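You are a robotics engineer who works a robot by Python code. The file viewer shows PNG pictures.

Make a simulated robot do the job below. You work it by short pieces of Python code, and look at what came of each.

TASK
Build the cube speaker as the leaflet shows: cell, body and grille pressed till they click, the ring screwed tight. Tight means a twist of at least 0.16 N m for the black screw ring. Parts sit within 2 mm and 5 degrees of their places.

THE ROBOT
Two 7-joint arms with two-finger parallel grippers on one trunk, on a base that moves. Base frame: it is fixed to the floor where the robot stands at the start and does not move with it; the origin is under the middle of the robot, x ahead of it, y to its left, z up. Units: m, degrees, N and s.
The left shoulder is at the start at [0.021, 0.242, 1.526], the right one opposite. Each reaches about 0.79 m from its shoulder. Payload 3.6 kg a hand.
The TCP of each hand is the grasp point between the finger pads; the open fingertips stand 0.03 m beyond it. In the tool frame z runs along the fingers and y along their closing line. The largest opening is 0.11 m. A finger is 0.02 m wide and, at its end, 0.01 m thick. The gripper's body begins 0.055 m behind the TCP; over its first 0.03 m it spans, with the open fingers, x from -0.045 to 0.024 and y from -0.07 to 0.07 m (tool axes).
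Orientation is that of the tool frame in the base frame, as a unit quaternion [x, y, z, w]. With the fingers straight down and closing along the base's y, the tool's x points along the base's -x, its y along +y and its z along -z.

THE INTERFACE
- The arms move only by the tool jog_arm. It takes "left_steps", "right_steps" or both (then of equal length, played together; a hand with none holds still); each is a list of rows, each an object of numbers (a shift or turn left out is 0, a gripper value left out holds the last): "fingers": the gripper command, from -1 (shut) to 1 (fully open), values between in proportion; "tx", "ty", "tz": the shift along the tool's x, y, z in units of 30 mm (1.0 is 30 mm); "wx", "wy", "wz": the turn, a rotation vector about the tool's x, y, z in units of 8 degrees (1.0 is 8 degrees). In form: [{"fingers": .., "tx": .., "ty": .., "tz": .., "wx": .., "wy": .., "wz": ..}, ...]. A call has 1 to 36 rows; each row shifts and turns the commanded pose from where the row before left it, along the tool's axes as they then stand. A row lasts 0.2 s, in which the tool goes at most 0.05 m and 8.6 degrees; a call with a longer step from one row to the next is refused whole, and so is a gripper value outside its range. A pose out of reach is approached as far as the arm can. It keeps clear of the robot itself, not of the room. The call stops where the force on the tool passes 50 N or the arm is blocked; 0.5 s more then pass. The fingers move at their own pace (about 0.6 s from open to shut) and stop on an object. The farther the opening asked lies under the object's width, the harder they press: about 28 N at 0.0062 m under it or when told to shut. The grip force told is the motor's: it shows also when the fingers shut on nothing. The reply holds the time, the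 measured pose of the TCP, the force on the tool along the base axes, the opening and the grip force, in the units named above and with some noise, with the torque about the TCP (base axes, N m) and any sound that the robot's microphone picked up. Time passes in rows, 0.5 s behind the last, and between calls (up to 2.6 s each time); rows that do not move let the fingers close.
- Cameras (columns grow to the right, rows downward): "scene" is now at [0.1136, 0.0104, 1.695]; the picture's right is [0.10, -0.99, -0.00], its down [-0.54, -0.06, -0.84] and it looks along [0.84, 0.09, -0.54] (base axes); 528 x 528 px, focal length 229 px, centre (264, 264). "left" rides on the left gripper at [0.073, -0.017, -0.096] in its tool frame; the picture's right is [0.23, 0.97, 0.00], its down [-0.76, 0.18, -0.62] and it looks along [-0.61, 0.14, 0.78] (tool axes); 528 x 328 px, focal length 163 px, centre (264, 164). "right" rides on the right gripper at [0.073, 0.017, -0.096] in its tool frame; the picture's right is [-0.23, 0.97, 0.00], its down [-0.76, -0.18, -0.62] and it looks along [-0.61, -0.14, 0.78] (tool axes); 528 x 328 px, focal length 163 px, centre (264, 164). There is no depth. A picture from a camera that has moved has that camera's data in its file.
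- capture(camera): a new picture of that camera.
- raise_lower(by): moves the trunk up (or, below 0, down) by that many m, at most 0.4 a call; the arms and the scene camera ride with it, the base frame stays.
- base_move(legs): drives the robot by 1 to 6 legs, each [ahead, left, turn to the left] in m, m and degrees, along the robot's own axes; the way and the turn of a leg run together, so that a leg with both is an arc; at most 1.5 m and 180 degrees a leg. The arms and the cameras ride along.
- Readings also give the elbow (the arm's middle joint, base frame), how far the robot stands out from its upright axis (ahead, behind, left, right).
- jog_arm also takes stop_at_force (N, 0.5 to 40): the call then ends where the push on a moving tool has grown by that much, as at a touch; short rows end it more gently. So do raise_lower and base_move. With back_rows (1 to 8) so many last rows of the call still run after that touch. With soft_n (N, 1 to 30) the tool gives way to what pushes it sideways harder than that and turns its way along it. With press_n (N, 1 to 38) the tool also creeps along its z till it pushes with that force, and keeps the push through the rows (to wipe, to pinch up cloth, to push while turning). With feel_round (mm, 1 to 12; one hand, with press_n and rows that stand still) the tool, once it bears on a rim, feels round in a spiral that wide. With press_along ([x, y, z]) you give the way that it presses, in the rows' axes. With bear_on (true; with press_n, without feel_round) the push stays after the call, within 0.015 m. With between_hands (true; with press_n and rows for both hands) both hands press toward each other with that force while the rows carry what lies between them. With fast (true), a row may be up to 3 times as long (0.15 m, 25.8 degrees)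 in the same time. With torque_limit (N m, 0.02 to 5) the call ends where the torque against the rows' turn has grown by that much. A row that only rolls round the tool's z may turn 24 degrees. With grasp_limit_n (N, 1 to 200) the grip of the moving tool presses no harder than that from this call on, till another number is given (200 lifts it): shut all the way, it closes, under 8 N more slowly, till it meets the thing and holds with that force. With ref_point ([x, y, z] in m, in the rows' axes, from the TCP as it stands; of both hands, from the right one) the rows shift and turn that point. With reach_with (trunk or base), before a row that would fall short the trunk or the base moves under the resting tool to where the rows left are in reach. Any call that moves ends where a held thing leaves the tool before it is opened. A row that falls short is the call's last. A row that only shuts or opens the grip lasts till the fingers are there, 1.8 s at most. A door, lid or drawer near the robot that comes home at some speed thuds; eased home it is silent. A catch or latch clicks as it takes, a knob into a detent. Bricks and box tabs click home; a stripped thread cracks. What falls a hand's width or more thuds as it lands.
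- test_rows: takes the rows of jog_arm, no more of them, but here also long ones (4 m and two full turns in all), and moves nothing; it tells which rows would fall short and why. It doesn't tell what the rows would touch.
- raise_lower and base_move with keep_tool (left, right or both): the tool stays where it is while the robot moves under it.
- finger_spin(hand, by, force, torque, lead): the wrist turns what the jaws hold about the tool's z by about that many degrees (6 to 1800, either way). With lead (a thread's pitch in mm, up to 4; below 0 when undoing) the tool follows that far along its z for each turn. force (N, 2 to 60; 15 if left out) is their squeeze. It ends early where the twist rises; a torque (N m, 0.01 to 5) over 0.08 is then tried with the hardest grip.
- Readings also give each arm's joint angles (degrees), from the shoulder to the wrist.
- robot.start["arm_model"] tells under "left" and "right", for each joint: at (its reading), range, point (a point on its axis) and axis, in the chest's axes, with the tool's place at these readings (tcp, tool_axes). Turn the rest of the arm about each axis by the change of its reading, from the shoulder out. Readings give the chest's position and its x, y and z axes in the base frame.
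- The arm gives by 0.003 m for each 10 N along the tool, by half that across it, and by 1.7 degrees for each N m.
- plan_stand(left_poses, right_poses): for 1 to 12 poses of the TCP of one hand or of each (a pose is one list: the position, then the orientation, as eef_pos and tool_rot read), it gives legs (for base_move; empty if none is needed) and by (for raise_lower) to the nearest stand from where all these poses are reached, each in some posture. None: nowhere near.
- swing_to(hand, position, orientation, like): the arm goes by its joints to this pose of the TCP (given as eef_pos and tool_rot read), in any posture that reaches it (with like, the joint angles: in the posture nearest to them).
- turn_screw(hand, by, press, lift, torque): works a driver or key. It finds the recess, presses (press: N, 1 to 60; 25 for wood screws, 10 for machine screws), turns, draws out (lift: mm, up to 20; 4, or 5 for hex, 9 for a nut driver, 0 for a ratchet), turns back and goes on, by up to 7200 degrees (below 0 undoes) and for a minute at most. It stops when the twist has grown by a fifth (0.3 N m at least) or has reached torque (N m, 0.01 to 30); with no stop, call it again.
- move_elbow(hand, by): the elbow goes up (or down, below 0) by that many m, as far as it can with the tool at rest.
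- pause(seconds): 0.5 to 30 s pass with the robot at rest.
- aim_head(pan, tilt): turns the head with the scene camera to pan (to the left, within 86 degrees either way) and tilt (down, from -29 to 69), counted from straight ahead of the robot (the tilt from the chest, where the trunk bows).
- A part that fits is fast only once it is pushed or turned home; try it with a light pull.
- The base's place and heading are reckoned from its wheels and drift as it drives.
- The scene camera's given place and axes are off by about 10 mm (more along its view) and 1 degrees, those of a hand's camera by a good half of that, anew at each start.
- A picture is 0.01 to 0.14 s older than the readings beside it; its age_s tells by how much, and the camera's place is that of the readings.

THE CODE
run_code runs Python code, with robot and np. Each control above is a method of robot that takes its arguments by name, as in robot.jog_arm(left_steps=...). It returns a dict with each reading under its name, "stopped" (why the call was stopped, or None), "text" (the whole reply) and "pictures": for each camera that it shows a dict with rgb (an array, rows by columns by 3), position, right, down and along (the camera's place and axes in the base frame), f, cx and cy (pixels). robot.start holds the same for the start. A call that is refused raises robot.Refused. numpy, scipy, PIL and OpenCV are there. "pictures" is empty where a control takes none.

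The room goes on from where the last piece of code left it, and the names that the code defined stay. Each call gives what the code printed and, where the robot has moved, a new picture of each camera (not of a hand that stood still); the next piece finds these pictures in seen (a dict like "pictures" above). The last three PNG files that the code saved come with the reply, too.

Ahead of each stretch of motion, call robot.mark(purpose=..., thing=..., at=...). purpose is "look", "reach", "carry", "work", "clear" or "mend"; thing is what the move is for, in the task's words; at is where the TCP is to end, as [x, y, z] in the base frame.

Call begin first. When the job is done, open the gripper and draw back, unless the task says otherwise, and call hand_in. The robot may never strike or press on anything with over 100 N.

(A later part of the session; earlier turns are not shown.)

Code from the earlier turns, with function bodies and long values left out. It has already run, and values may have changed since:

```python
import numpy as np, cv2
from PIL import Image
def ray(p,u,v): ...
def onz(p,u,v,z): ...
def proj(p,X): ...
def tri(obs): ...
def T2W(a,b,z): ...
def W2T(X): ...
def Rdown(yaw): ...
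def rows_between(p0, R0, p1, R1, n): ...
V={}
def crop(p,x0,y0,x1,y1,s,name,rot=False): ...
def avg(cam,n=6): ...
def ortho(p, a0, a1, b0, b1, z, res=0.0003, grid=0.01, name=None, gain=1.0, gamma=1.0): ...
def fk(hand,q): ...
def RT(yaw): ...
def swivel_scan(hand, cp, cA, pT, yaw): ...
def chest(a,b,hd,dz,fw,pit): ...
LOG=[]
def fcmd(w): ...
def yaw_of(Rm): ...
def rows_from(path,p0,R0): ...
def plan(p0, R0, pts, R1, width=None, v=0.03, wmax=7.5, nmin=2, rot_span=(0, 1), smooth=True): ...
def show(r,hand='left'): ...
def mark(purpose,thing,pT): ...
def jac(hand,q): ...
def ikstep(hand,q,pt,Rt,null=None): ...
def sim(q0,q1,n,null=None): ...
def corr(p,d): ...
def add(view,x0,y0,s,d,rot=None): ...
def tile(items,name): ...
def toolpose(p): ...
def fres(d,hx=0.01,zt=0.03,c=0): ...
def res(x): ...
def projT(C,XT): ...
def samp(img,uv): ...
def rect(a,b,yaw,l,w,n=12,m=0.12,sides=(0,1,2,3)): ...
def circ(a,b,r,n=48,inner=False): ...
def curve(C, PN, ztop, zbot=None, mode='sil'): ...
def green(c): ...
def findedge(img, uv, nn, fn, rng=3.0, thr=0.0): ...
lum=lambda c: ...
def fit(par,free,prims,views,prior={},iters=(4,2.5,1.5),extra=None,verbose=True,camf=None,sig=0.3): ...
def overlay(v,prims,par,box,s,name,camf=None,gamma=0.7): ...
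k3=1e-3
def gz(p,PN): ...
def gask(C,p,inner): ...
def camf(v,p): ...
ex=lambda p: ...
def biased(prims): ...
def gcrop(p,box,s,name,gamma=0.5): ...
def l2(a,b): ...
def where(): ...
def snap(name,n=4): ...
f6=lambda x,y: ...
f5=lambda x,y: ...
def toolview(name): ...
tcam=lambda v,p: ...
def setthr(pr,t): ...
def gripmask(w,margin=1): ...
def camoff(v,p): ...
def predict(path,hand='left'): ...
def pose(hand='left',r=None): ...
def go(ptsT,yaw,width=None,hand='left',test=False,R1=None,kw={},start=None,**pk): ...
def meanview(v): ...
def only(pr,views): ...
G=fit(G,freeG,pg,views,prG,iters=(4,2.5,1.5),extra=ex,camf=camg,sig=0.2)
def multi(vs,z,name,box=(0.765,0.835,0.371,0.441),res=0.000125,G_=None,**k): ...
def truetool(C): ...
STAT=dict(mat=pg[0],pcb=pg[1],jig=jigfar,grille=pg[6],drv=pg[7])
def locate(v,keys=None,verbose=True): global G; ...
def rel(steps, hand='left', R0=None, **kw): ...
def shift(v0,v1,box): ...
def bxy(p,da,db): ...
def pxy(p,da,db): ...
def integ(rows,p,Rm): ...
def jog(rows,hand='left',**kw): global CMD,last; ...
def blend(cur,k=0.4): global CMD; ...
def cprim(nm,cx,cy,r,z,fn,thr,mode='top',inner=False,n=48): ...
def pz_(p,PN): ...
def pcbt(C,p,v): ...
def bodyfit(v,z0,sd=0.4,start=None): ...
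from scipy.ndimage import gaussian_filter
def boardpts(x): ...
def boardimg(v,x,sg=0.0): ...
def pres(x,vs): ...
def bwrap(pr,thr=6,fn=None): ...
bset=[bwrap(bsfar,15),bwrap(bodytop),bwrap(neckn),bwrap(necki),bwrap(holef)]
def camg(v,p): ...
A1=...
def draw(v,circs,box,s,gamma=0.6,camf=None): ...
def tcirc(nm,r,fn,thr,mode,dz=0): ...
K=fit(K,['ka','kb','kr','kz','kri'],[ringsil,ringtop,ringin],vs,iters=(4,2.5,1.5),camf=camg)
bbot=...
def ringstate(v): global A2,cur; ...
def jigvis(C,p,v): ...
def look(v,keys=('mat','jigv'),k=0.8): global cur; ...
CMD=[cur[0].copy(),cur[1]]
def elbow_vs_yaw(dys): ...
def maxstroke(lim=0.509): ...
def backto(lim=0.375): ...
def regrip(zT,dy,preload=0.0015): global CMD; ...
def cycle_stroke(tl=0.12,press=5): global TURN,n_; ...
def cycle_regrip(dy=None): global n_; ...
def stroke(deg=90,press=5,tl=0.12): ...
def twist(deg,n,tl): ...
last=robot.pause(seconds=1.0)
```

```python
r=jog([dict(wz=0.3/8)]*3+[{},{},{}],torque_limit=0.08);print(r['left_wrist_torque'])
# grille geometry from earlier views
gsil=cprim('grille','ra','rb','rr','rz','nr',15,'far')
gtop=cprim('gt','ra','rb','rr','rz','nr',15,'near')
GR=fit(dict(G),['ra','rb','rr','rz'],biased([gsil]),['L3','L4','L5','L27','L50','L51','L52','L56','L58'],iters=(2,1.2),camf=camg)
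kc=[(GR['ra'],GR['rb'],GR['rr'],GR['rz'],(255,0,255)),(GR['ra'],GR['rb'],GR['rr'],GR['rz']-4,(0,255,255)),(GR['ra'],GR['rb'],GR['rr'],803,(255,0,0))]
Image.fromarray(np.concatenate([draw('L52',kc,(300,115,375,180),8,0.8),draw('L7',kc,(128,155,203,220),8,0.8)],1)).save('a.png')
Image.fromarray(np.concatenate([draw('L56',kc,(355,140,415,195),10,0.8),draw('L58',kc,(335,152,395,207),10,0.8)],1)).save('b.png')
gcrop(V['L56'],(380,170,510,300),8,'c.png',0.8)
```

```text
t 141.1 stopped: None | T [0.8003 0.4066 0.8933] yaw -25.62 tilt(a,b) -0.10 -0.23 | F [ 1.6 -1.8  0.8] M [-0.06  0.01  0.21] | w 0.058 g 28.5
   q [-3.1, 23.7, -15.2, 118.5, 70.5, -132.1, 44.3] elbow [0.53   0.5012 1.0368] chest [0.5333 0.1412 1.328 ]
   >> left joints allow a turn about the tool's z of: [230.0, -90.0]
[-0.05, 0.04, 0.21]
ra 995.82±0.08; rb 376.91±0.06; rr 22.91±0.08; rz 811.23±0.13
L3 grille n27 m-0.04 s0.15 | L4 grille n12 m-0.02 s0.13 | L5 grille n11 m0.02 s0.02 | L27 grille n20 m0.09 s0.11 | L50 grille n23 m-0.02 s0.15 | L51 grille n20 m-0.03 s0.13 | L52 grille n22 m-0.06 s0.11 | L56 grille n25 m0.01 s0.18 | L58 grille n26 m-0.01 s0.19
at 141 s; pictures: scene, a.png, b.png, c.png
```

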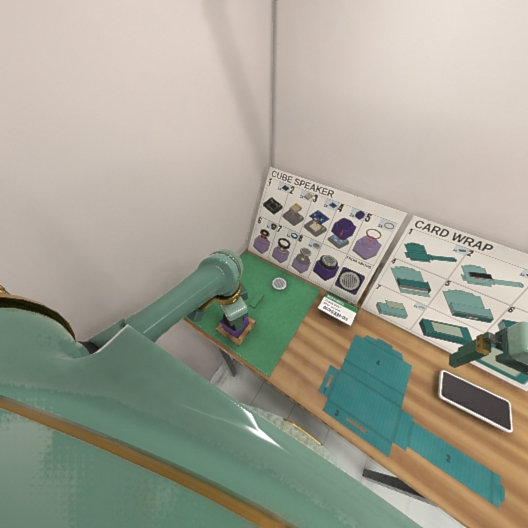

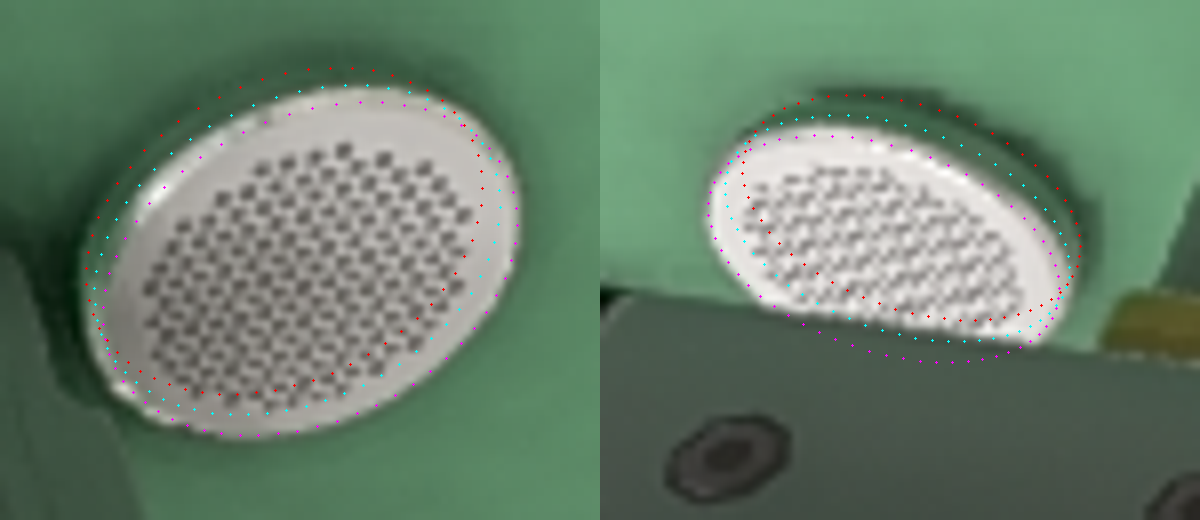

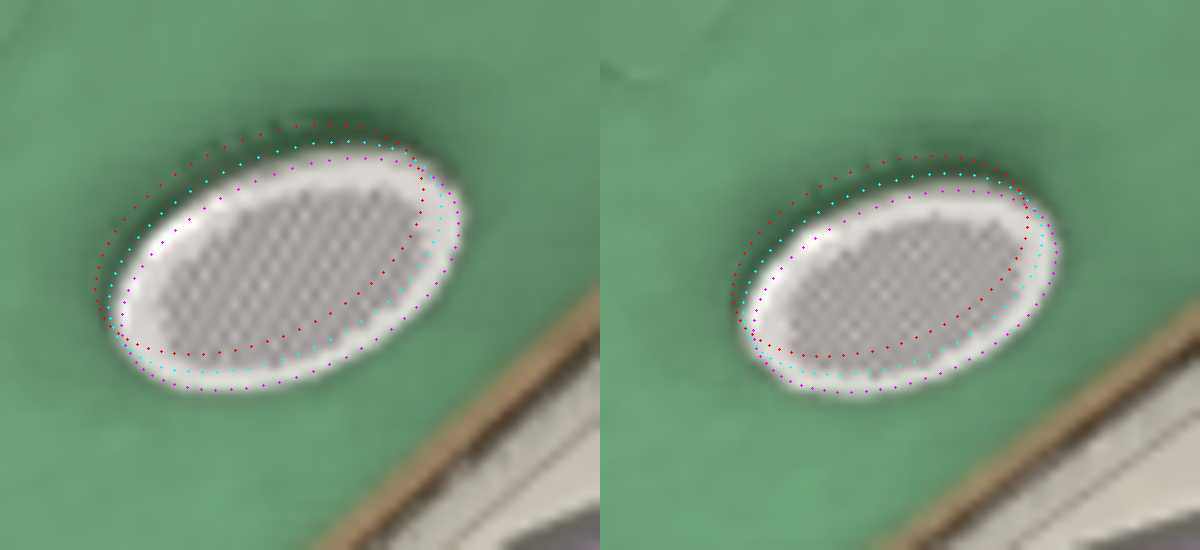

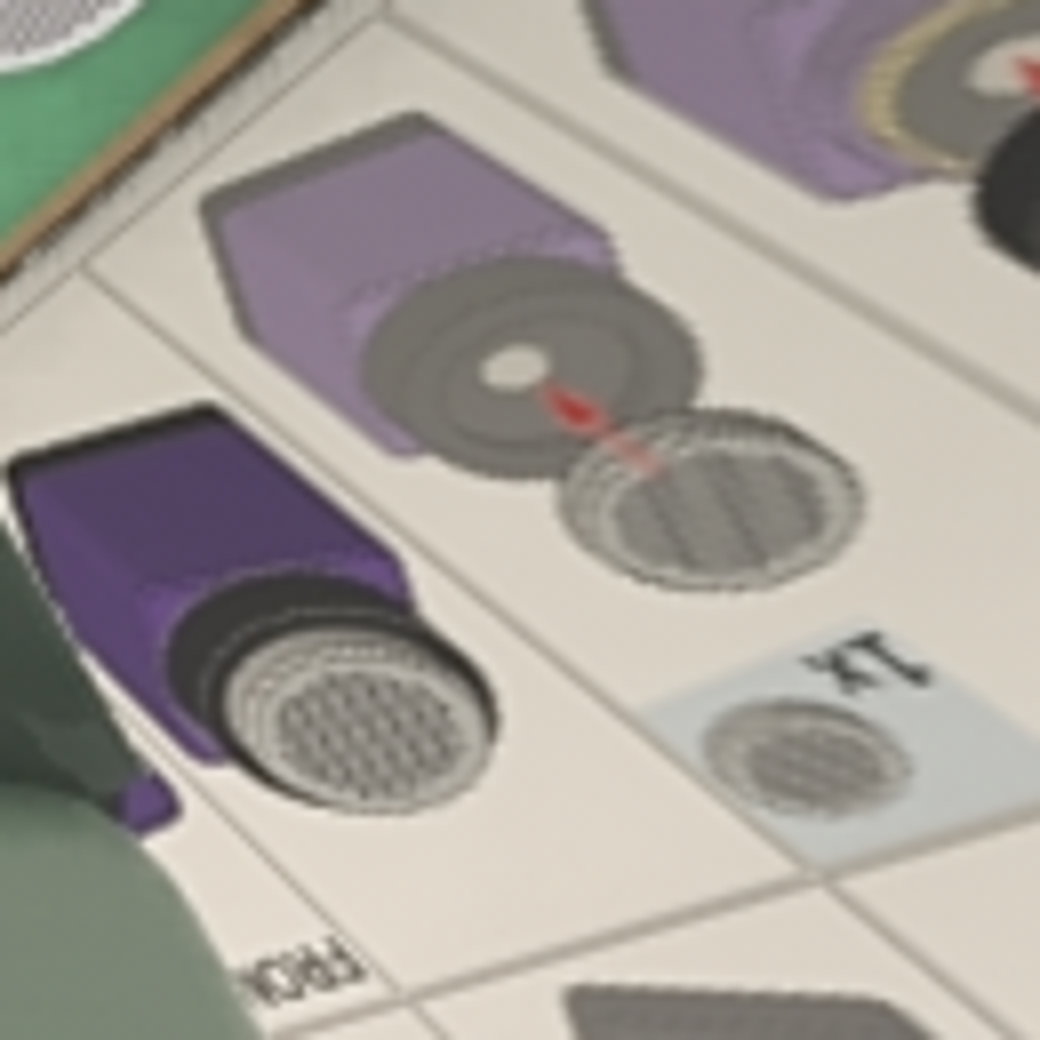

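```python
r=jog([dict(wz=0.5/8)]*6+[{},{},{}],torque_limit=0.07);print(r['left_wrist_torque'])
a=ortho(camg('L52',G),0.966,1.026,0.347,0.407,0.8112,0.0001,0,None)
b=ortho(camg('L50',G),0.966,1.026,0.347,0.407,0.8112,0.0001,0,None)
Image.fromarray(np.concatenate([a,b],1)).save('a.png')
def leaf(v,b0,b1,s0,s1,res=0.00015):
    B_=np.arange(b1,b0,-res);S_=np.arange(s1,s0,-res);ss,bb=np.meshgrid(S_,B_,indexing='ij');an=np.radians(28.86)
    X=np.stack([1.062+ss*np.sin(an),bb,0.805+ss*np.cos(an)],-1)
    uv=projT(camg(v,G),X).astype(np.float32)-0.5
    return np.clip(cv2.remap(np.asarray(V[v]['rgb'],np.float32),uv[...,0],uv[...,1],cv2.INTER_CUBIC),0,255).astype(np.uint8)
Image.fromarray(np.concatenate([leaf(v,0.13,0.22,0.005,0.1) for v in('L36','L35')],1)).save('b.png')
```

```text
t 143.8 stopped: None | T [0.8    0.4066 0.8934] yaw -28.90 tilt(a,b) 0.12 -0.23 | F [-0.3 -2.5  1.4] M [-0.1   0.08  0.22] | w 0.058 g 28.3
   q [-3.1, 24.5, -15.8, 118.7, 70.4, -131.3, 41.2] elbow [0.5311 0.5053 1.0369] chest [0.5333 0.1412 1.328 ]
   >> left joints allow a turn about the tool's z of: [220.0, -100.0]
[-0.05, 0.12, 0.22]
at 144 s; pictures: scene, left, a.png, b.png
```

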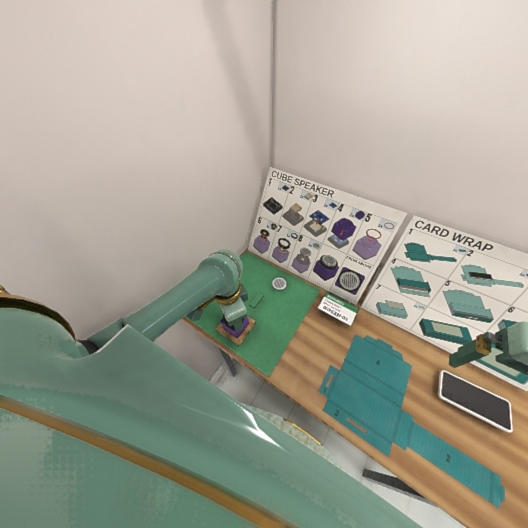

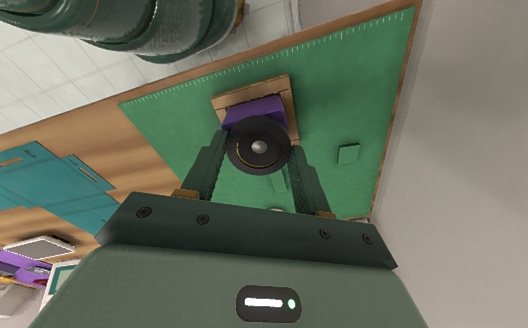

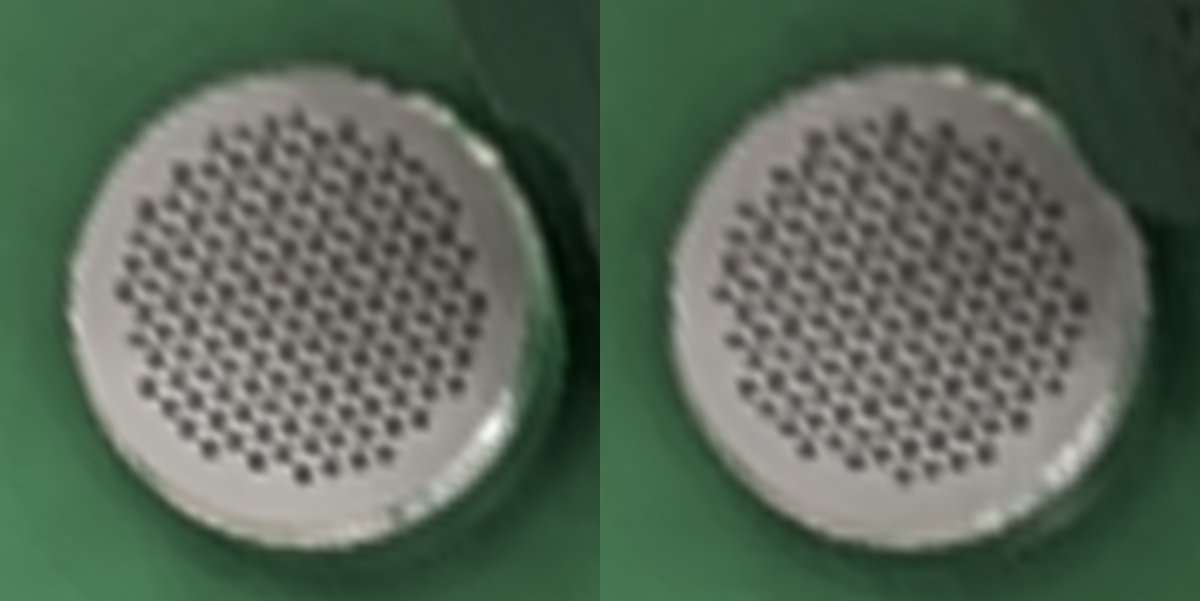

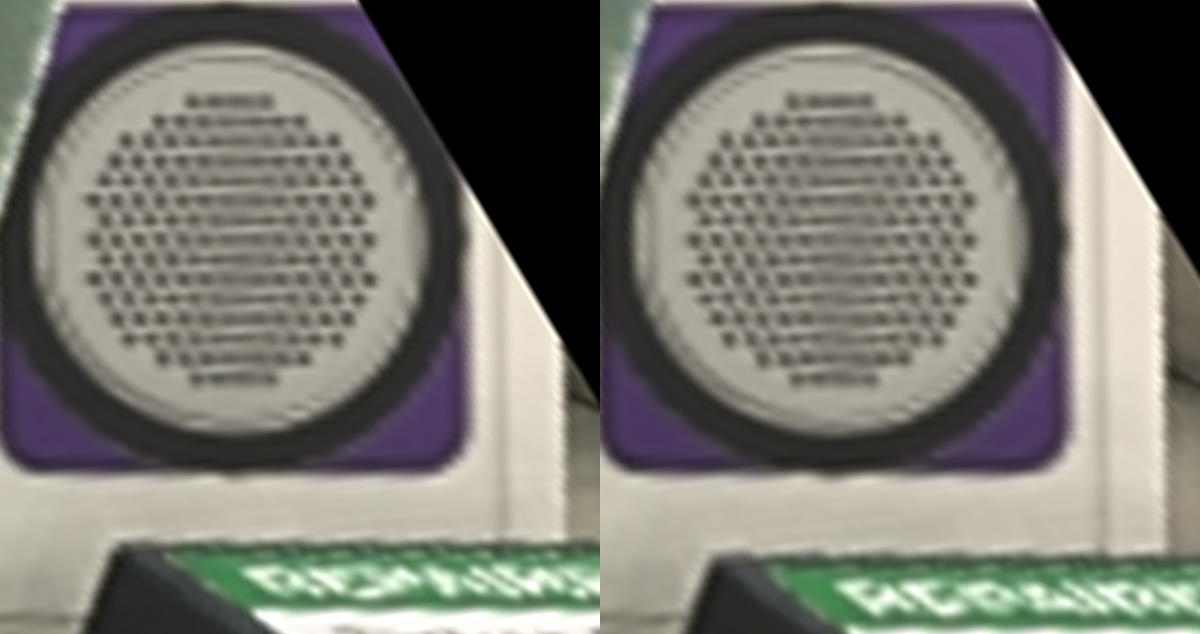

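```python
snap('L81');cur=locate('L81',['mat']);blend(cur,0.8)
fit(dict(G),['ja','jb','jy'],[STAT['jigv']],['L81'],iters=(3,1.5),camf=camg);
fit(dict(A1,oa_=799.6,ob_=406.4),['oa_','ob_','oy_'],[bset[0],bbot],['L81'],iters=(2,1.2),camf=camg);
a=ortho(camg('L81',G),0.745,0.855,0.351,0.461,0.8193,0.0002,0.01,None,gamma=0.6)
b=ortho(camg('L55',G),0.745,0.855,0.351,0.461,0.8193,0.0002,0.01,None,gamma=0.6)
Image.fromarray(np.concatenate([a,b],1)).save('a.png')
# lattice direction of the grille
im=lum(ortho(camg('L52',G),0.966,1.026,0.347,0.407,0.8112,0.0001,0,None).astype(float));im=im-gaussian_filter(im,25)
yy,xx=np.mgrid[:im.shape[0],:im.shape[1]];im*=np.exp(-(((xx-300)**2+(yy-300)**2)/160**2)**2)
F=np.abs(np.fft.fftshift(np.fft.fft2(im,(2048,2048))));fy,fx=np.mgrid[-1024:1024,-1024:1024];F[(np.hypot(fx,fy)<60)|(fy>0)]=0
for i in range(3):
    k_=np.unravel_index(F.argmax(),F.shape);print('row normal from +a (ccw): %.1f'%np.degrees(np.arctan2(-fx[k_],-fy[k_])),2048/np.hypot(fx[k_],fy[k_])*0.1);F[np.hypot(fx-fx[k_],fy-fy[k_])<25]=0
```

```text
L81ta -0.37±0.11; L81tb -0.05±0.30; L81tz -0.05±0.10; L81wa -0.01±0.05; L81wb -0.01±0.03; L81wz 0.02±0.02
L81 mat n96 m-0.01 s0.04
   TRUE [799.85 406.74 893.33] yaw -28.84 tilt(a,b) 0.16 -0.23
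   true-cmd [-0.25 -0.22  0.08] [ 0.12 -0.11 -0.04]
ja 728.75±1.84; jb 405.00±1.56; jy 1.91±2.69
L81 jig n6 m0.02 s0.15
oa_ 799.83±0.07; ob_ 407.01±0.14; oy_ -0.95±0.29
L81 bsq n7 m-0.00 s0.03 | L81 bbot n20 m0.02 s0.07
row normal from +a (ccw): -46.0 2.4541469902476356
row normal from +a (ccw): 74.6 2.468365805577703
row normal from +a (ccw): 14.5 2.447478577090815
at 144 s; pictures: a.png
```

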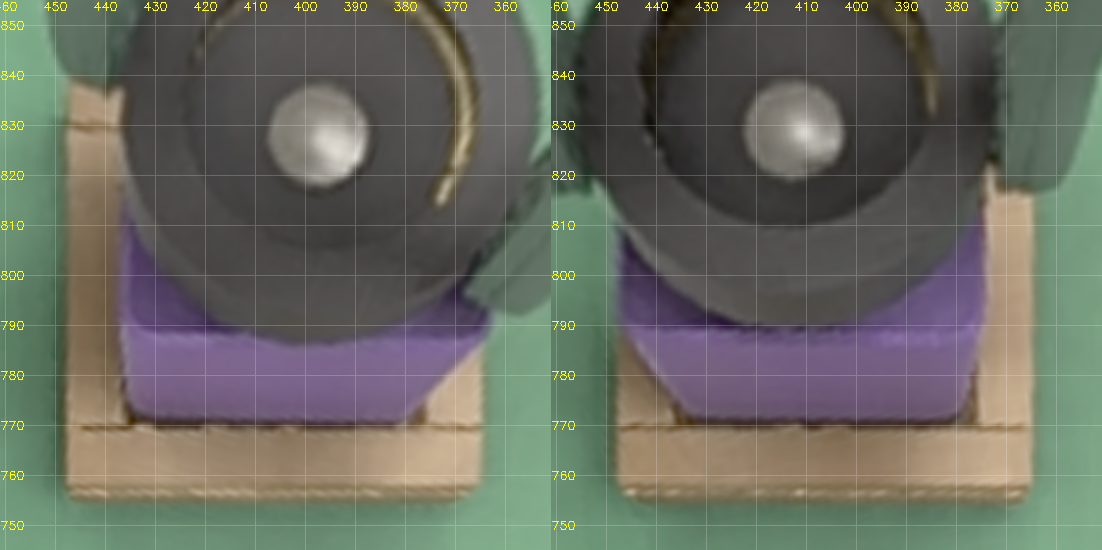

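```python
r=jog([dict(wz=1.0/8)]*5+[{},{},{}],torque_limit=0.07);print(r['left_wrist_torque'])
```

```text
t 146.3 stopped: None | T [0.8004 0.4065 0.8933] yaw -33.48 tilt(a,b) -0.46 -0.11 | F [ 0.  -1.4 -0.1] M [-0.03 -0.04  0.3 ] | w 0.058 g 27.9
   q [-2.3, 25.3, -16.9, 118.3, 71.5, -131.6, 38.0] elbow [0.5316 0.5136 1.0398] chest [0.5332 0.1414 1.328 ]
   >> left joints allow a turn about the tool's z of: [220.0, -100.0]
[-0.05, -0.02, 0.3]
at 146 s; pictures: scene, left
```

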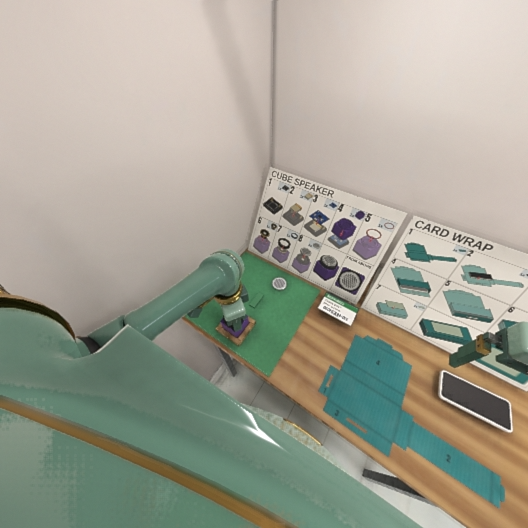

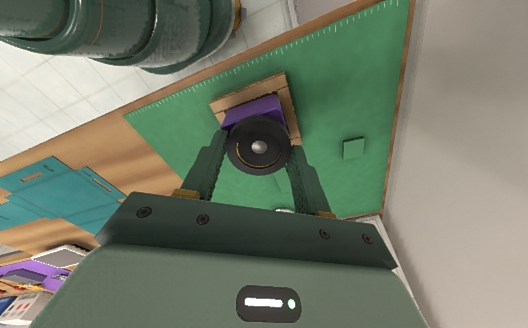

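```python
def go(ptsT,yaw,width=None,hand='left',test=False,R1=None,kw={},start=None,**pk):
    p0,R0=start or pose(hand)
    if np.ndim(ptsT)==1: ptsT=[ptsT]
    path=plan(p0,R0,[T2W(*p) for p in ptsT],R1 if R1 is not None else RT(yaw),width,**pk)
    rows=rows_from(path,p0,R0)
    eb=predict(path,hand);t=robot.test_rows(**{hand+'_steps':rows})['text'];print(len(rows),t)
    if test: return
    assert eb<0.519 and 'every row' in t
    return jog(rows,hand,**kw)
mark('clear','black screw ring',(0.80,0.4066,0.91))
jog([dict(fingers=fcmd(0.068)),{}])
snap('L82');cur=locate('L82',['mat']);blend(cur,0.7)
ring_w=fit(dict(K,ka=799.6,kb=406.7,kz=872.3),['ka','kb','kz'],[('ro',lambda C,p,v:curve(C,circ(p['ka']*k3,p['kb']*k3,p['kr']*k3,60),p['kz']*k3,mode='far'),'G',10)],['L82'],iters=(2,1.2),camf=camg,prior=dict(kz=(872.3,0.2)))
mark('reach','grille',(0.9958,0.3769,0.8378))
go([(0.801,0.4064,0.909),(0.83,0.402,0.914),(0.95,0.384,0.895),(0.9958,0.3769,0.866),(0.9958,0.3769,0.852)],35,0.068,start=CMD,v=0.03,rot_span=(0.0,0.9))
snap('L83');cur=locate('L83',['mat','grille']);blend(cur)
Image.fromarray(draw('L83',kc,(215,95,305,175),11,0.7)).save('a.png')
```

```text
t 147.1 stopped: None | T [0.8001 0.4072 0.8929] yaw -34.25 tilt(a,b) -0.57 0.02 | F [ 0.4 -0.   0. ] M [ 0.01 -0.   -0.01] | w 0.0682 g 0.1
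   q [-2.3, 25.6, -17.0, 118.3, 71.5, -131.3, 37.0] elbow [0.5332 0.5086 1.0399] chest [0.5333 0.1415 1.328 ]
   >> left joints allow a turn about the tool's z of: [220.0, -100.0]
L82ta 0.20±0.10; L82tb 0.36±0.28; L82tz -0.26±0.11; L82wa 0.03±0.05; L82wb -0.04±0.03; L82wz -0.06±0.02
L82 mat n92 m-0.00 s0.05
   TRUE [799.98 407.17 892.99] yaw -34.35 tilt(a,b) -0.45 0.01
   true-cmd [ 0.08  0.38 -0.32] [ 0.26  0.59 -0.52]
ka 799.27±0.18; kb 406.38±0.12; kz 872.40±0.18
L82 ro n36 m0.05 s0.19
pred elbow max b 0.509 end [0.7104 0.4183 1.0673] q end [  32.    6.  -17.   64.   49. -110.   80.] qmin [  -2.    6.  -17.   64.   49. -141.   42.] qmax [  32.   25.  -14.  120.   77. -110.   83.]
14 every row is in reach
t 150.5 stopped: None | T [0.9961 0.3771 0.8516] yaw 35.00 tilt(a,b) 0.06 -0.10 | F [ 0.9 -0.  -0.8] M [-0.02 -0.01  0.01] | w 0.0682 g 0.0
   q [31.0, 5.7, -16.4, 65.1, 48.6, -110.8, 79.9] elbow [0.7098 0.4164 1.0673] chest [0.5334 0.1415 1.3278]
   >> left joints allow a turn about the tool's z of: [260.0, -110.0]
L83ta 0.22±0.14; L83tb 0.67±0.15; L83tz 0.50±0.08; L83wa 0.05±0.03; L83wb -0.03±0.04; L83wz 0.02±0.04
L83 mat n56 m-0.01 s0.03 | L83 grille n23 m0.03 s0.23
   TRUE [995.86 377.87 851.91] yaw 34.98 tilt(a,b) 0.06 -0.07
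   true-cmd [ 0.06  0.97 -0.09] [-0.07 -0.06 -0.02]
at 151 s; pictures: scene, left, a.png
```

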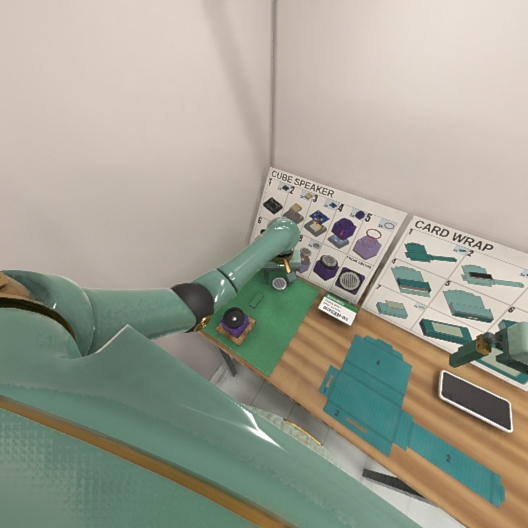

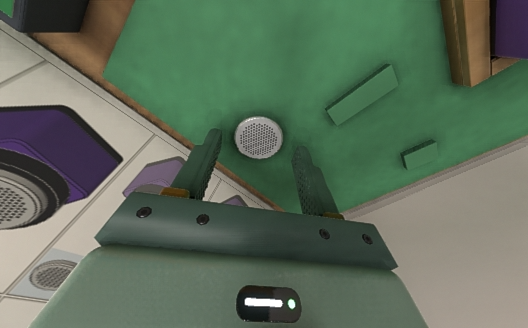

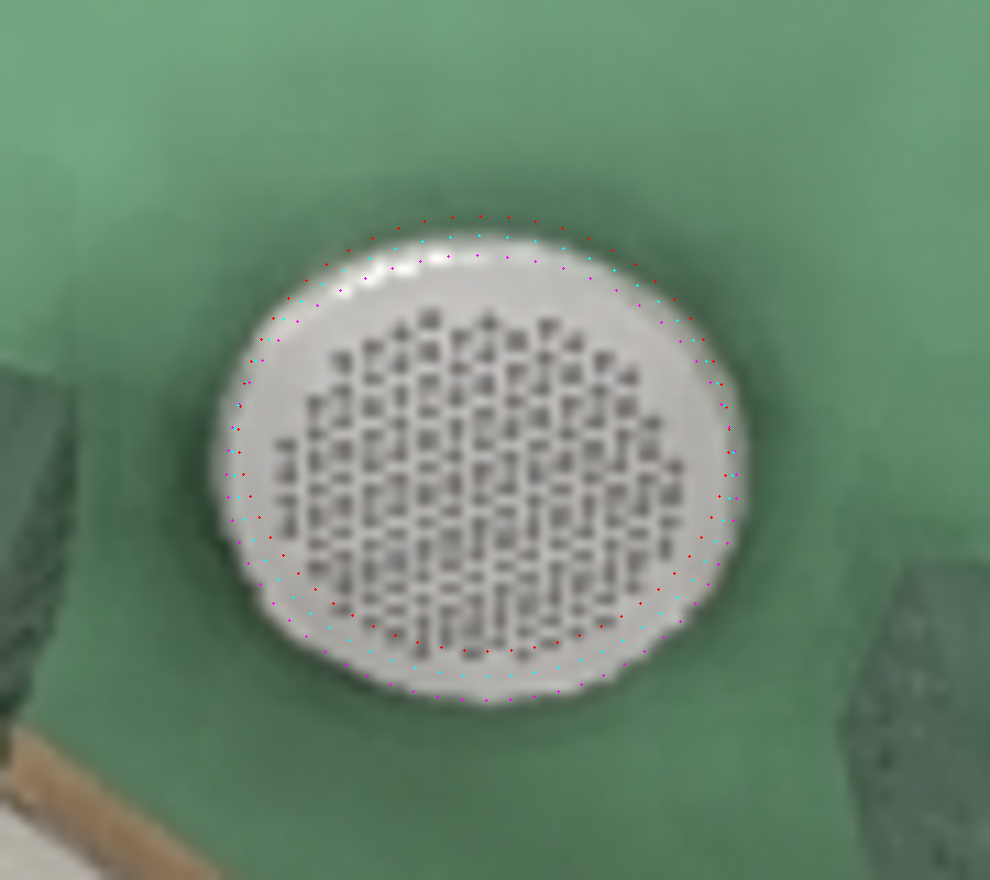

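```python
gn=biased([cprim('grille','ra','rb','rr2','rz2','nr',15,'near')])[0]
GR2=fit(dict(GR,rr2=24.5,rz2=809),['rr2','rz2'],[gn],['L4','L6','L7','L8','L22','L27','L50','L51','L52','L56','L83'],iters=(2,1.2),camf=camg)
kc=[(GR['ra'],GR['rb'],GR2['rr2'],GR2['rz2'],(255,0,255)),(GR['ra'],GR['rb'],GR2['rr2'],806,(0,255,255)),(GR['ra'],GR['rb'],20,803,(255,0,0))]
Image.fromarray(np.concatenate([draw('L7',kc,(135,158,195,203),16,0.7),draw('L22',kc,(123,160,183,205),16,0.7)],0)).save('a.png')
gcrop(V['L83'],(0,90,140,310),5,'b.png',0.7)
```

```text
rr2 23.95±0.06; rz2 810.72±0.10
L4 grille n21 m-0.34 s0.09 | L6 grille n10 m-0.26 s0.29 | L7 grille n18 m-0.07 s0.21 | L8 grille n20 m-0.09 s0.21 | L22 grille n14 m-0.13 s0.10 | L27 grille n17 m-0.10 s0.23 | L50 grille n20 m0.19 s0.15 | L51 grille n17 m0.23 s0.12 | L52 grille n21 m0.19 s0.15 | L56 grille n23 m-0.07 s0.20 | L83 grille n19 m0.08 s0.10
at 151 s; pictures: a.png, b.png
```

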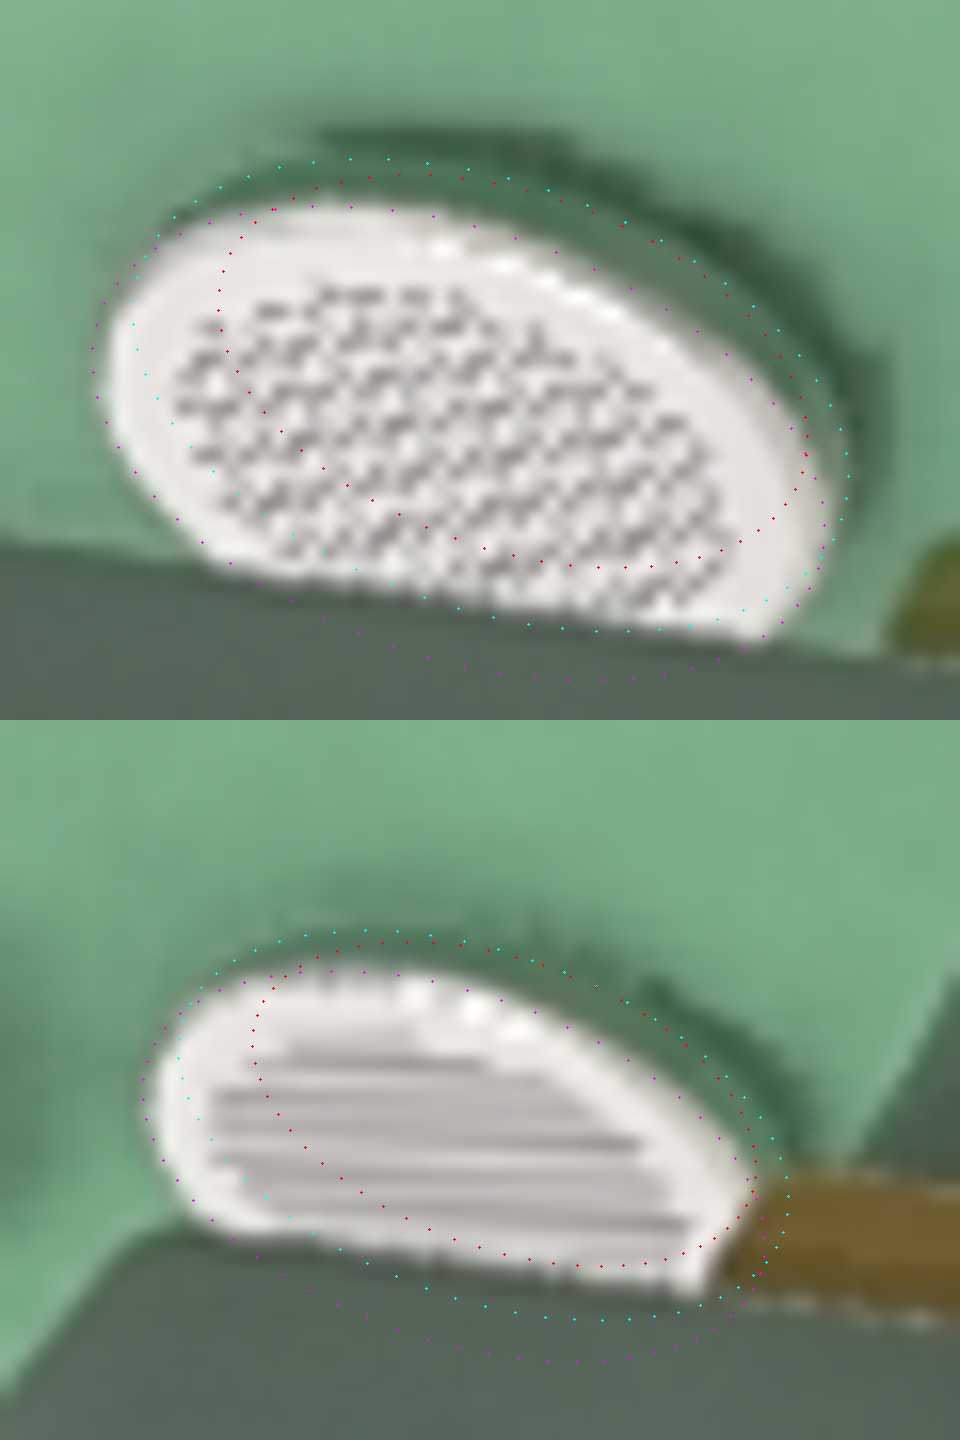

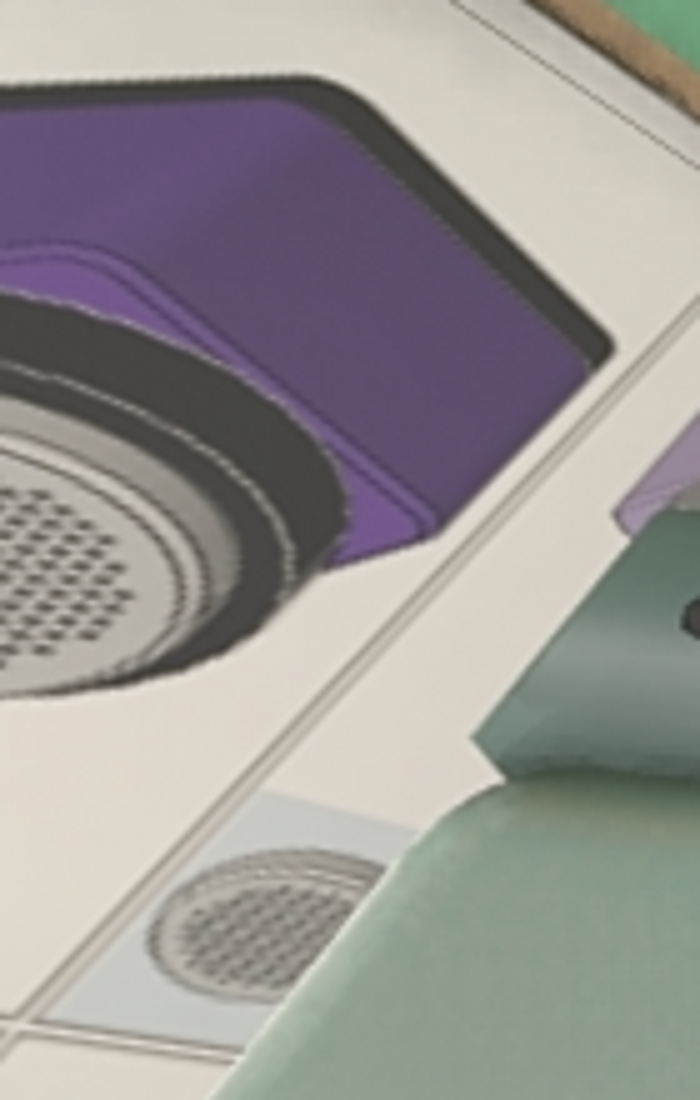

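```python
go((0.9958,0.3765,0.8377),35,0.057,start=CMD,v=0.006,nmin=3)
snap('L84');cur=locate('L84',['mat','grille']);blend(cur)
```

```text
pred elbow max b 0.416 end [0.7119 0.4161 1.0677] q end [  32.    6.  -18.   61.   47. -106.   78.] qmin [  31.    6.  -18.   61.   47. -110.   78.] qmax [  32.    6.  -17.   64.   48. -106.   79.]
4 every row is in reach
t 151.6 stopped: None | T [0.9969 0.3765 0.838 ] yaw 35.00 tilt(a,b) -0.03 -0.16 | F [ 0.2 -0.9 -0.4] M [ 0.    0.01 -0.03] | w 0.0575 g 0.1
   q [31.7, 5.7, -17.5, 61.4, 47.0, -106.4, 77.9] elbow [0.7114 0.417  1.0686] chest [0.5334 0.1416 1.3278]
   >> left joints allow a turn about the tool's z of: [260.0, -110.0]
L84ta 0.29±0.14; L84tb 0.72±0.14; L84tz -0.47±0.08; L84wa 0.06±0.03; L84wb 0.03±0.04; L84wz 0.00±0.04
L84 mat n49 m0.01 s0.04 | L84 grille n23 m0.04 s0.18
   TRUE [996.56 377.28 837.39] yaw 34.93 tilt(a,b) -0.02 -0.06
   true-cmd [ 0.76  0.78 -0.31] [-0.06  0.02 -0.07]
at 152 s; pictures: scene, left
```

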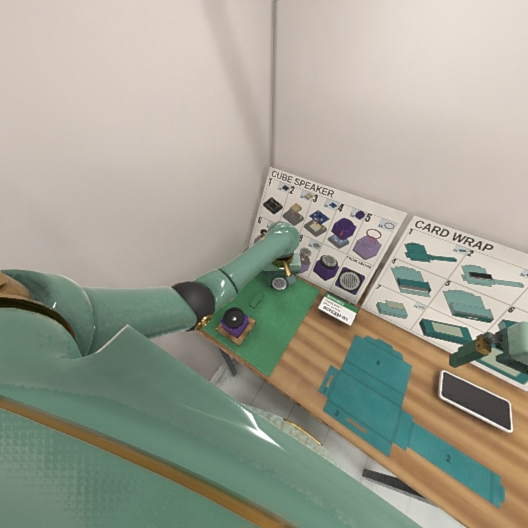

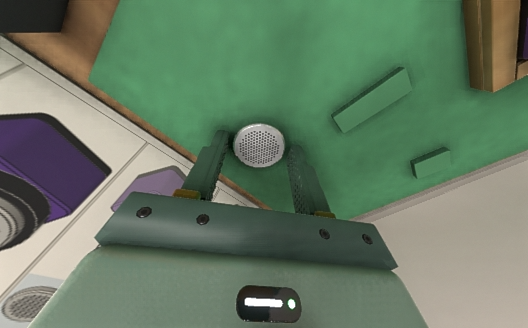

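```python
jog([dict(fingers=-1.0),dict(fingers=-1.0)],grasp_limit_n=22)
snap('L85');cur=locate('L85',['mat']);blend(cur)
z0=W2T(cur[0])[2]*1e3
def gwrap(pr):
    def f(C,p,v,g=pr[1]):
        q=dict(p);q['rz2']=p['rz']+(GR2['rz2']-GR2['rz']);return g(C,q,v)
    return (pr[0],f,pr[2],pr[3])
gpr=[biased([gsil])[0],gwrap(gn)]
ref=fit(dict(GR2),['ra','rb'],gpr,['L83','L84'],iters=(1.5,1.2),camf=camg)
rt=fit(dict(GR2,ra=0,rb=0,rz=GR2['rz']-z0),['ra','rb'],gpr,['L85'],iters=(2,1.2),camf=tcam)
off=RT(20.5).apply([-rt['ra']*k3,rt['rb']*k3,0]);tg=np.array([0.7995,0.4066])-W2T(off)[:2];print(tg)
mark('carry','grille',(tg[0],tg[1],0.9035))
go([(0.993,0.3775,0.865),(0.95,0.384,0.897),(0.86,0.397,0.917),(0.807,0.4055,0.917),(tg[0],tg[1],0.910)],20.5,start=CMD,v=0.026)
snap('L86');cur=locate('L86',['mat','jigv']);blend(cur)
gcrop(V['L86'],(200,70,330,195),8,'a.png',0.55)
```

```text
t 152.6 stopped: None | T [0.9968 0.3763 0.8371] yaw 34.88 tilt(a,b) -0.10 -0.06 | F [-0.1  1.3  0.4] M [-0.01 -0.03  0.02] | w 0.0465 g 21.6
   q [31.7, 5.6, -17.5, 61.4, 47.0, -106.6, 78.0] elbow [0.7148 0.4166 1.0677] chest [0.5334 0.1416 1.3278]
   >> left joints allow a turn about the tool's z of: [260.0, -110.0]
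L85ta 0.31±0.23; L85tb 0.69±0.24; L85tz 0.81±0.14; L85wa 0.07±0.05; L85wb -0.01±0.04; L85wz 0.03±0.04
L85 mat n50 m-0.00 s0.04
   TRUE [996.82 376.88 837.9 ] yaw 34.90 tilt(a,b) -0.03 -0.01
   true-cmd [0.72 0.07 0.32] [ 0.01  0.02 -0.08]
ra 995.86±0.05; rb 376.77±0.05
L83 grille n29 m0.04 s0.20 | L83 grille n19 m0.05 s0.12 | L84 grille n29 m0.04 s0.20 | L84 grille n19 m0.02 s0.11
ra 0.43±0.08; rb 0.17±0.12
L85 grille n17 m0.22 s0.17 | L85 grille n16 m0.15 s0.27
[0.7992 0.4063]
pred elbow max b 0.428 end [0.5226 0.4275 1.0171] q end [  -5.    9.   -4.  121.   68. -147.   85.] qmin [  -5.    5.  -17.   64.   48. -152.   79.] qmax [  31.    9.   -3.  121.   70. -110.   90.]
12 every row is in reach
t 155.4 stopped: None | T [0.798  0.4065 0.9088] yaw 20.89 tilt(a,b) -0.05 0.10 | F [ 0.   0.1 -0.6] M [0.   0.04 0.05] | w 0.0465 g 21.6
   q [-5.2, 8.7, -4.4, 121.4, 68.2, -147.4, 86.0] elbow [0.5233 0.4305 1.0178] chest [0.5332 0.1417 1.3283]
   >> left joints allow a turn about the tool's z of: [280.0, -40.0]
L86ta 0.30±0.16; L86tb -0.35±0.21; L86tz 0.71±0.10; L86wa 0.07±0.04; L86wb 0.03±0.05; L86wz -0.10±0.02
L86 mat n79 m0.00 s0.07 | L86 jig n13 m0.01 s0.10
   TRUE [798.6  406.16 909.93] yaw 20.75 tilt(a,b) -0.12 0.16
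   true-cmd [-0.56 -0.13 -0.07] [0.16 0.12 0.25]
at 155 s; pictures: scene, left, a.png
```

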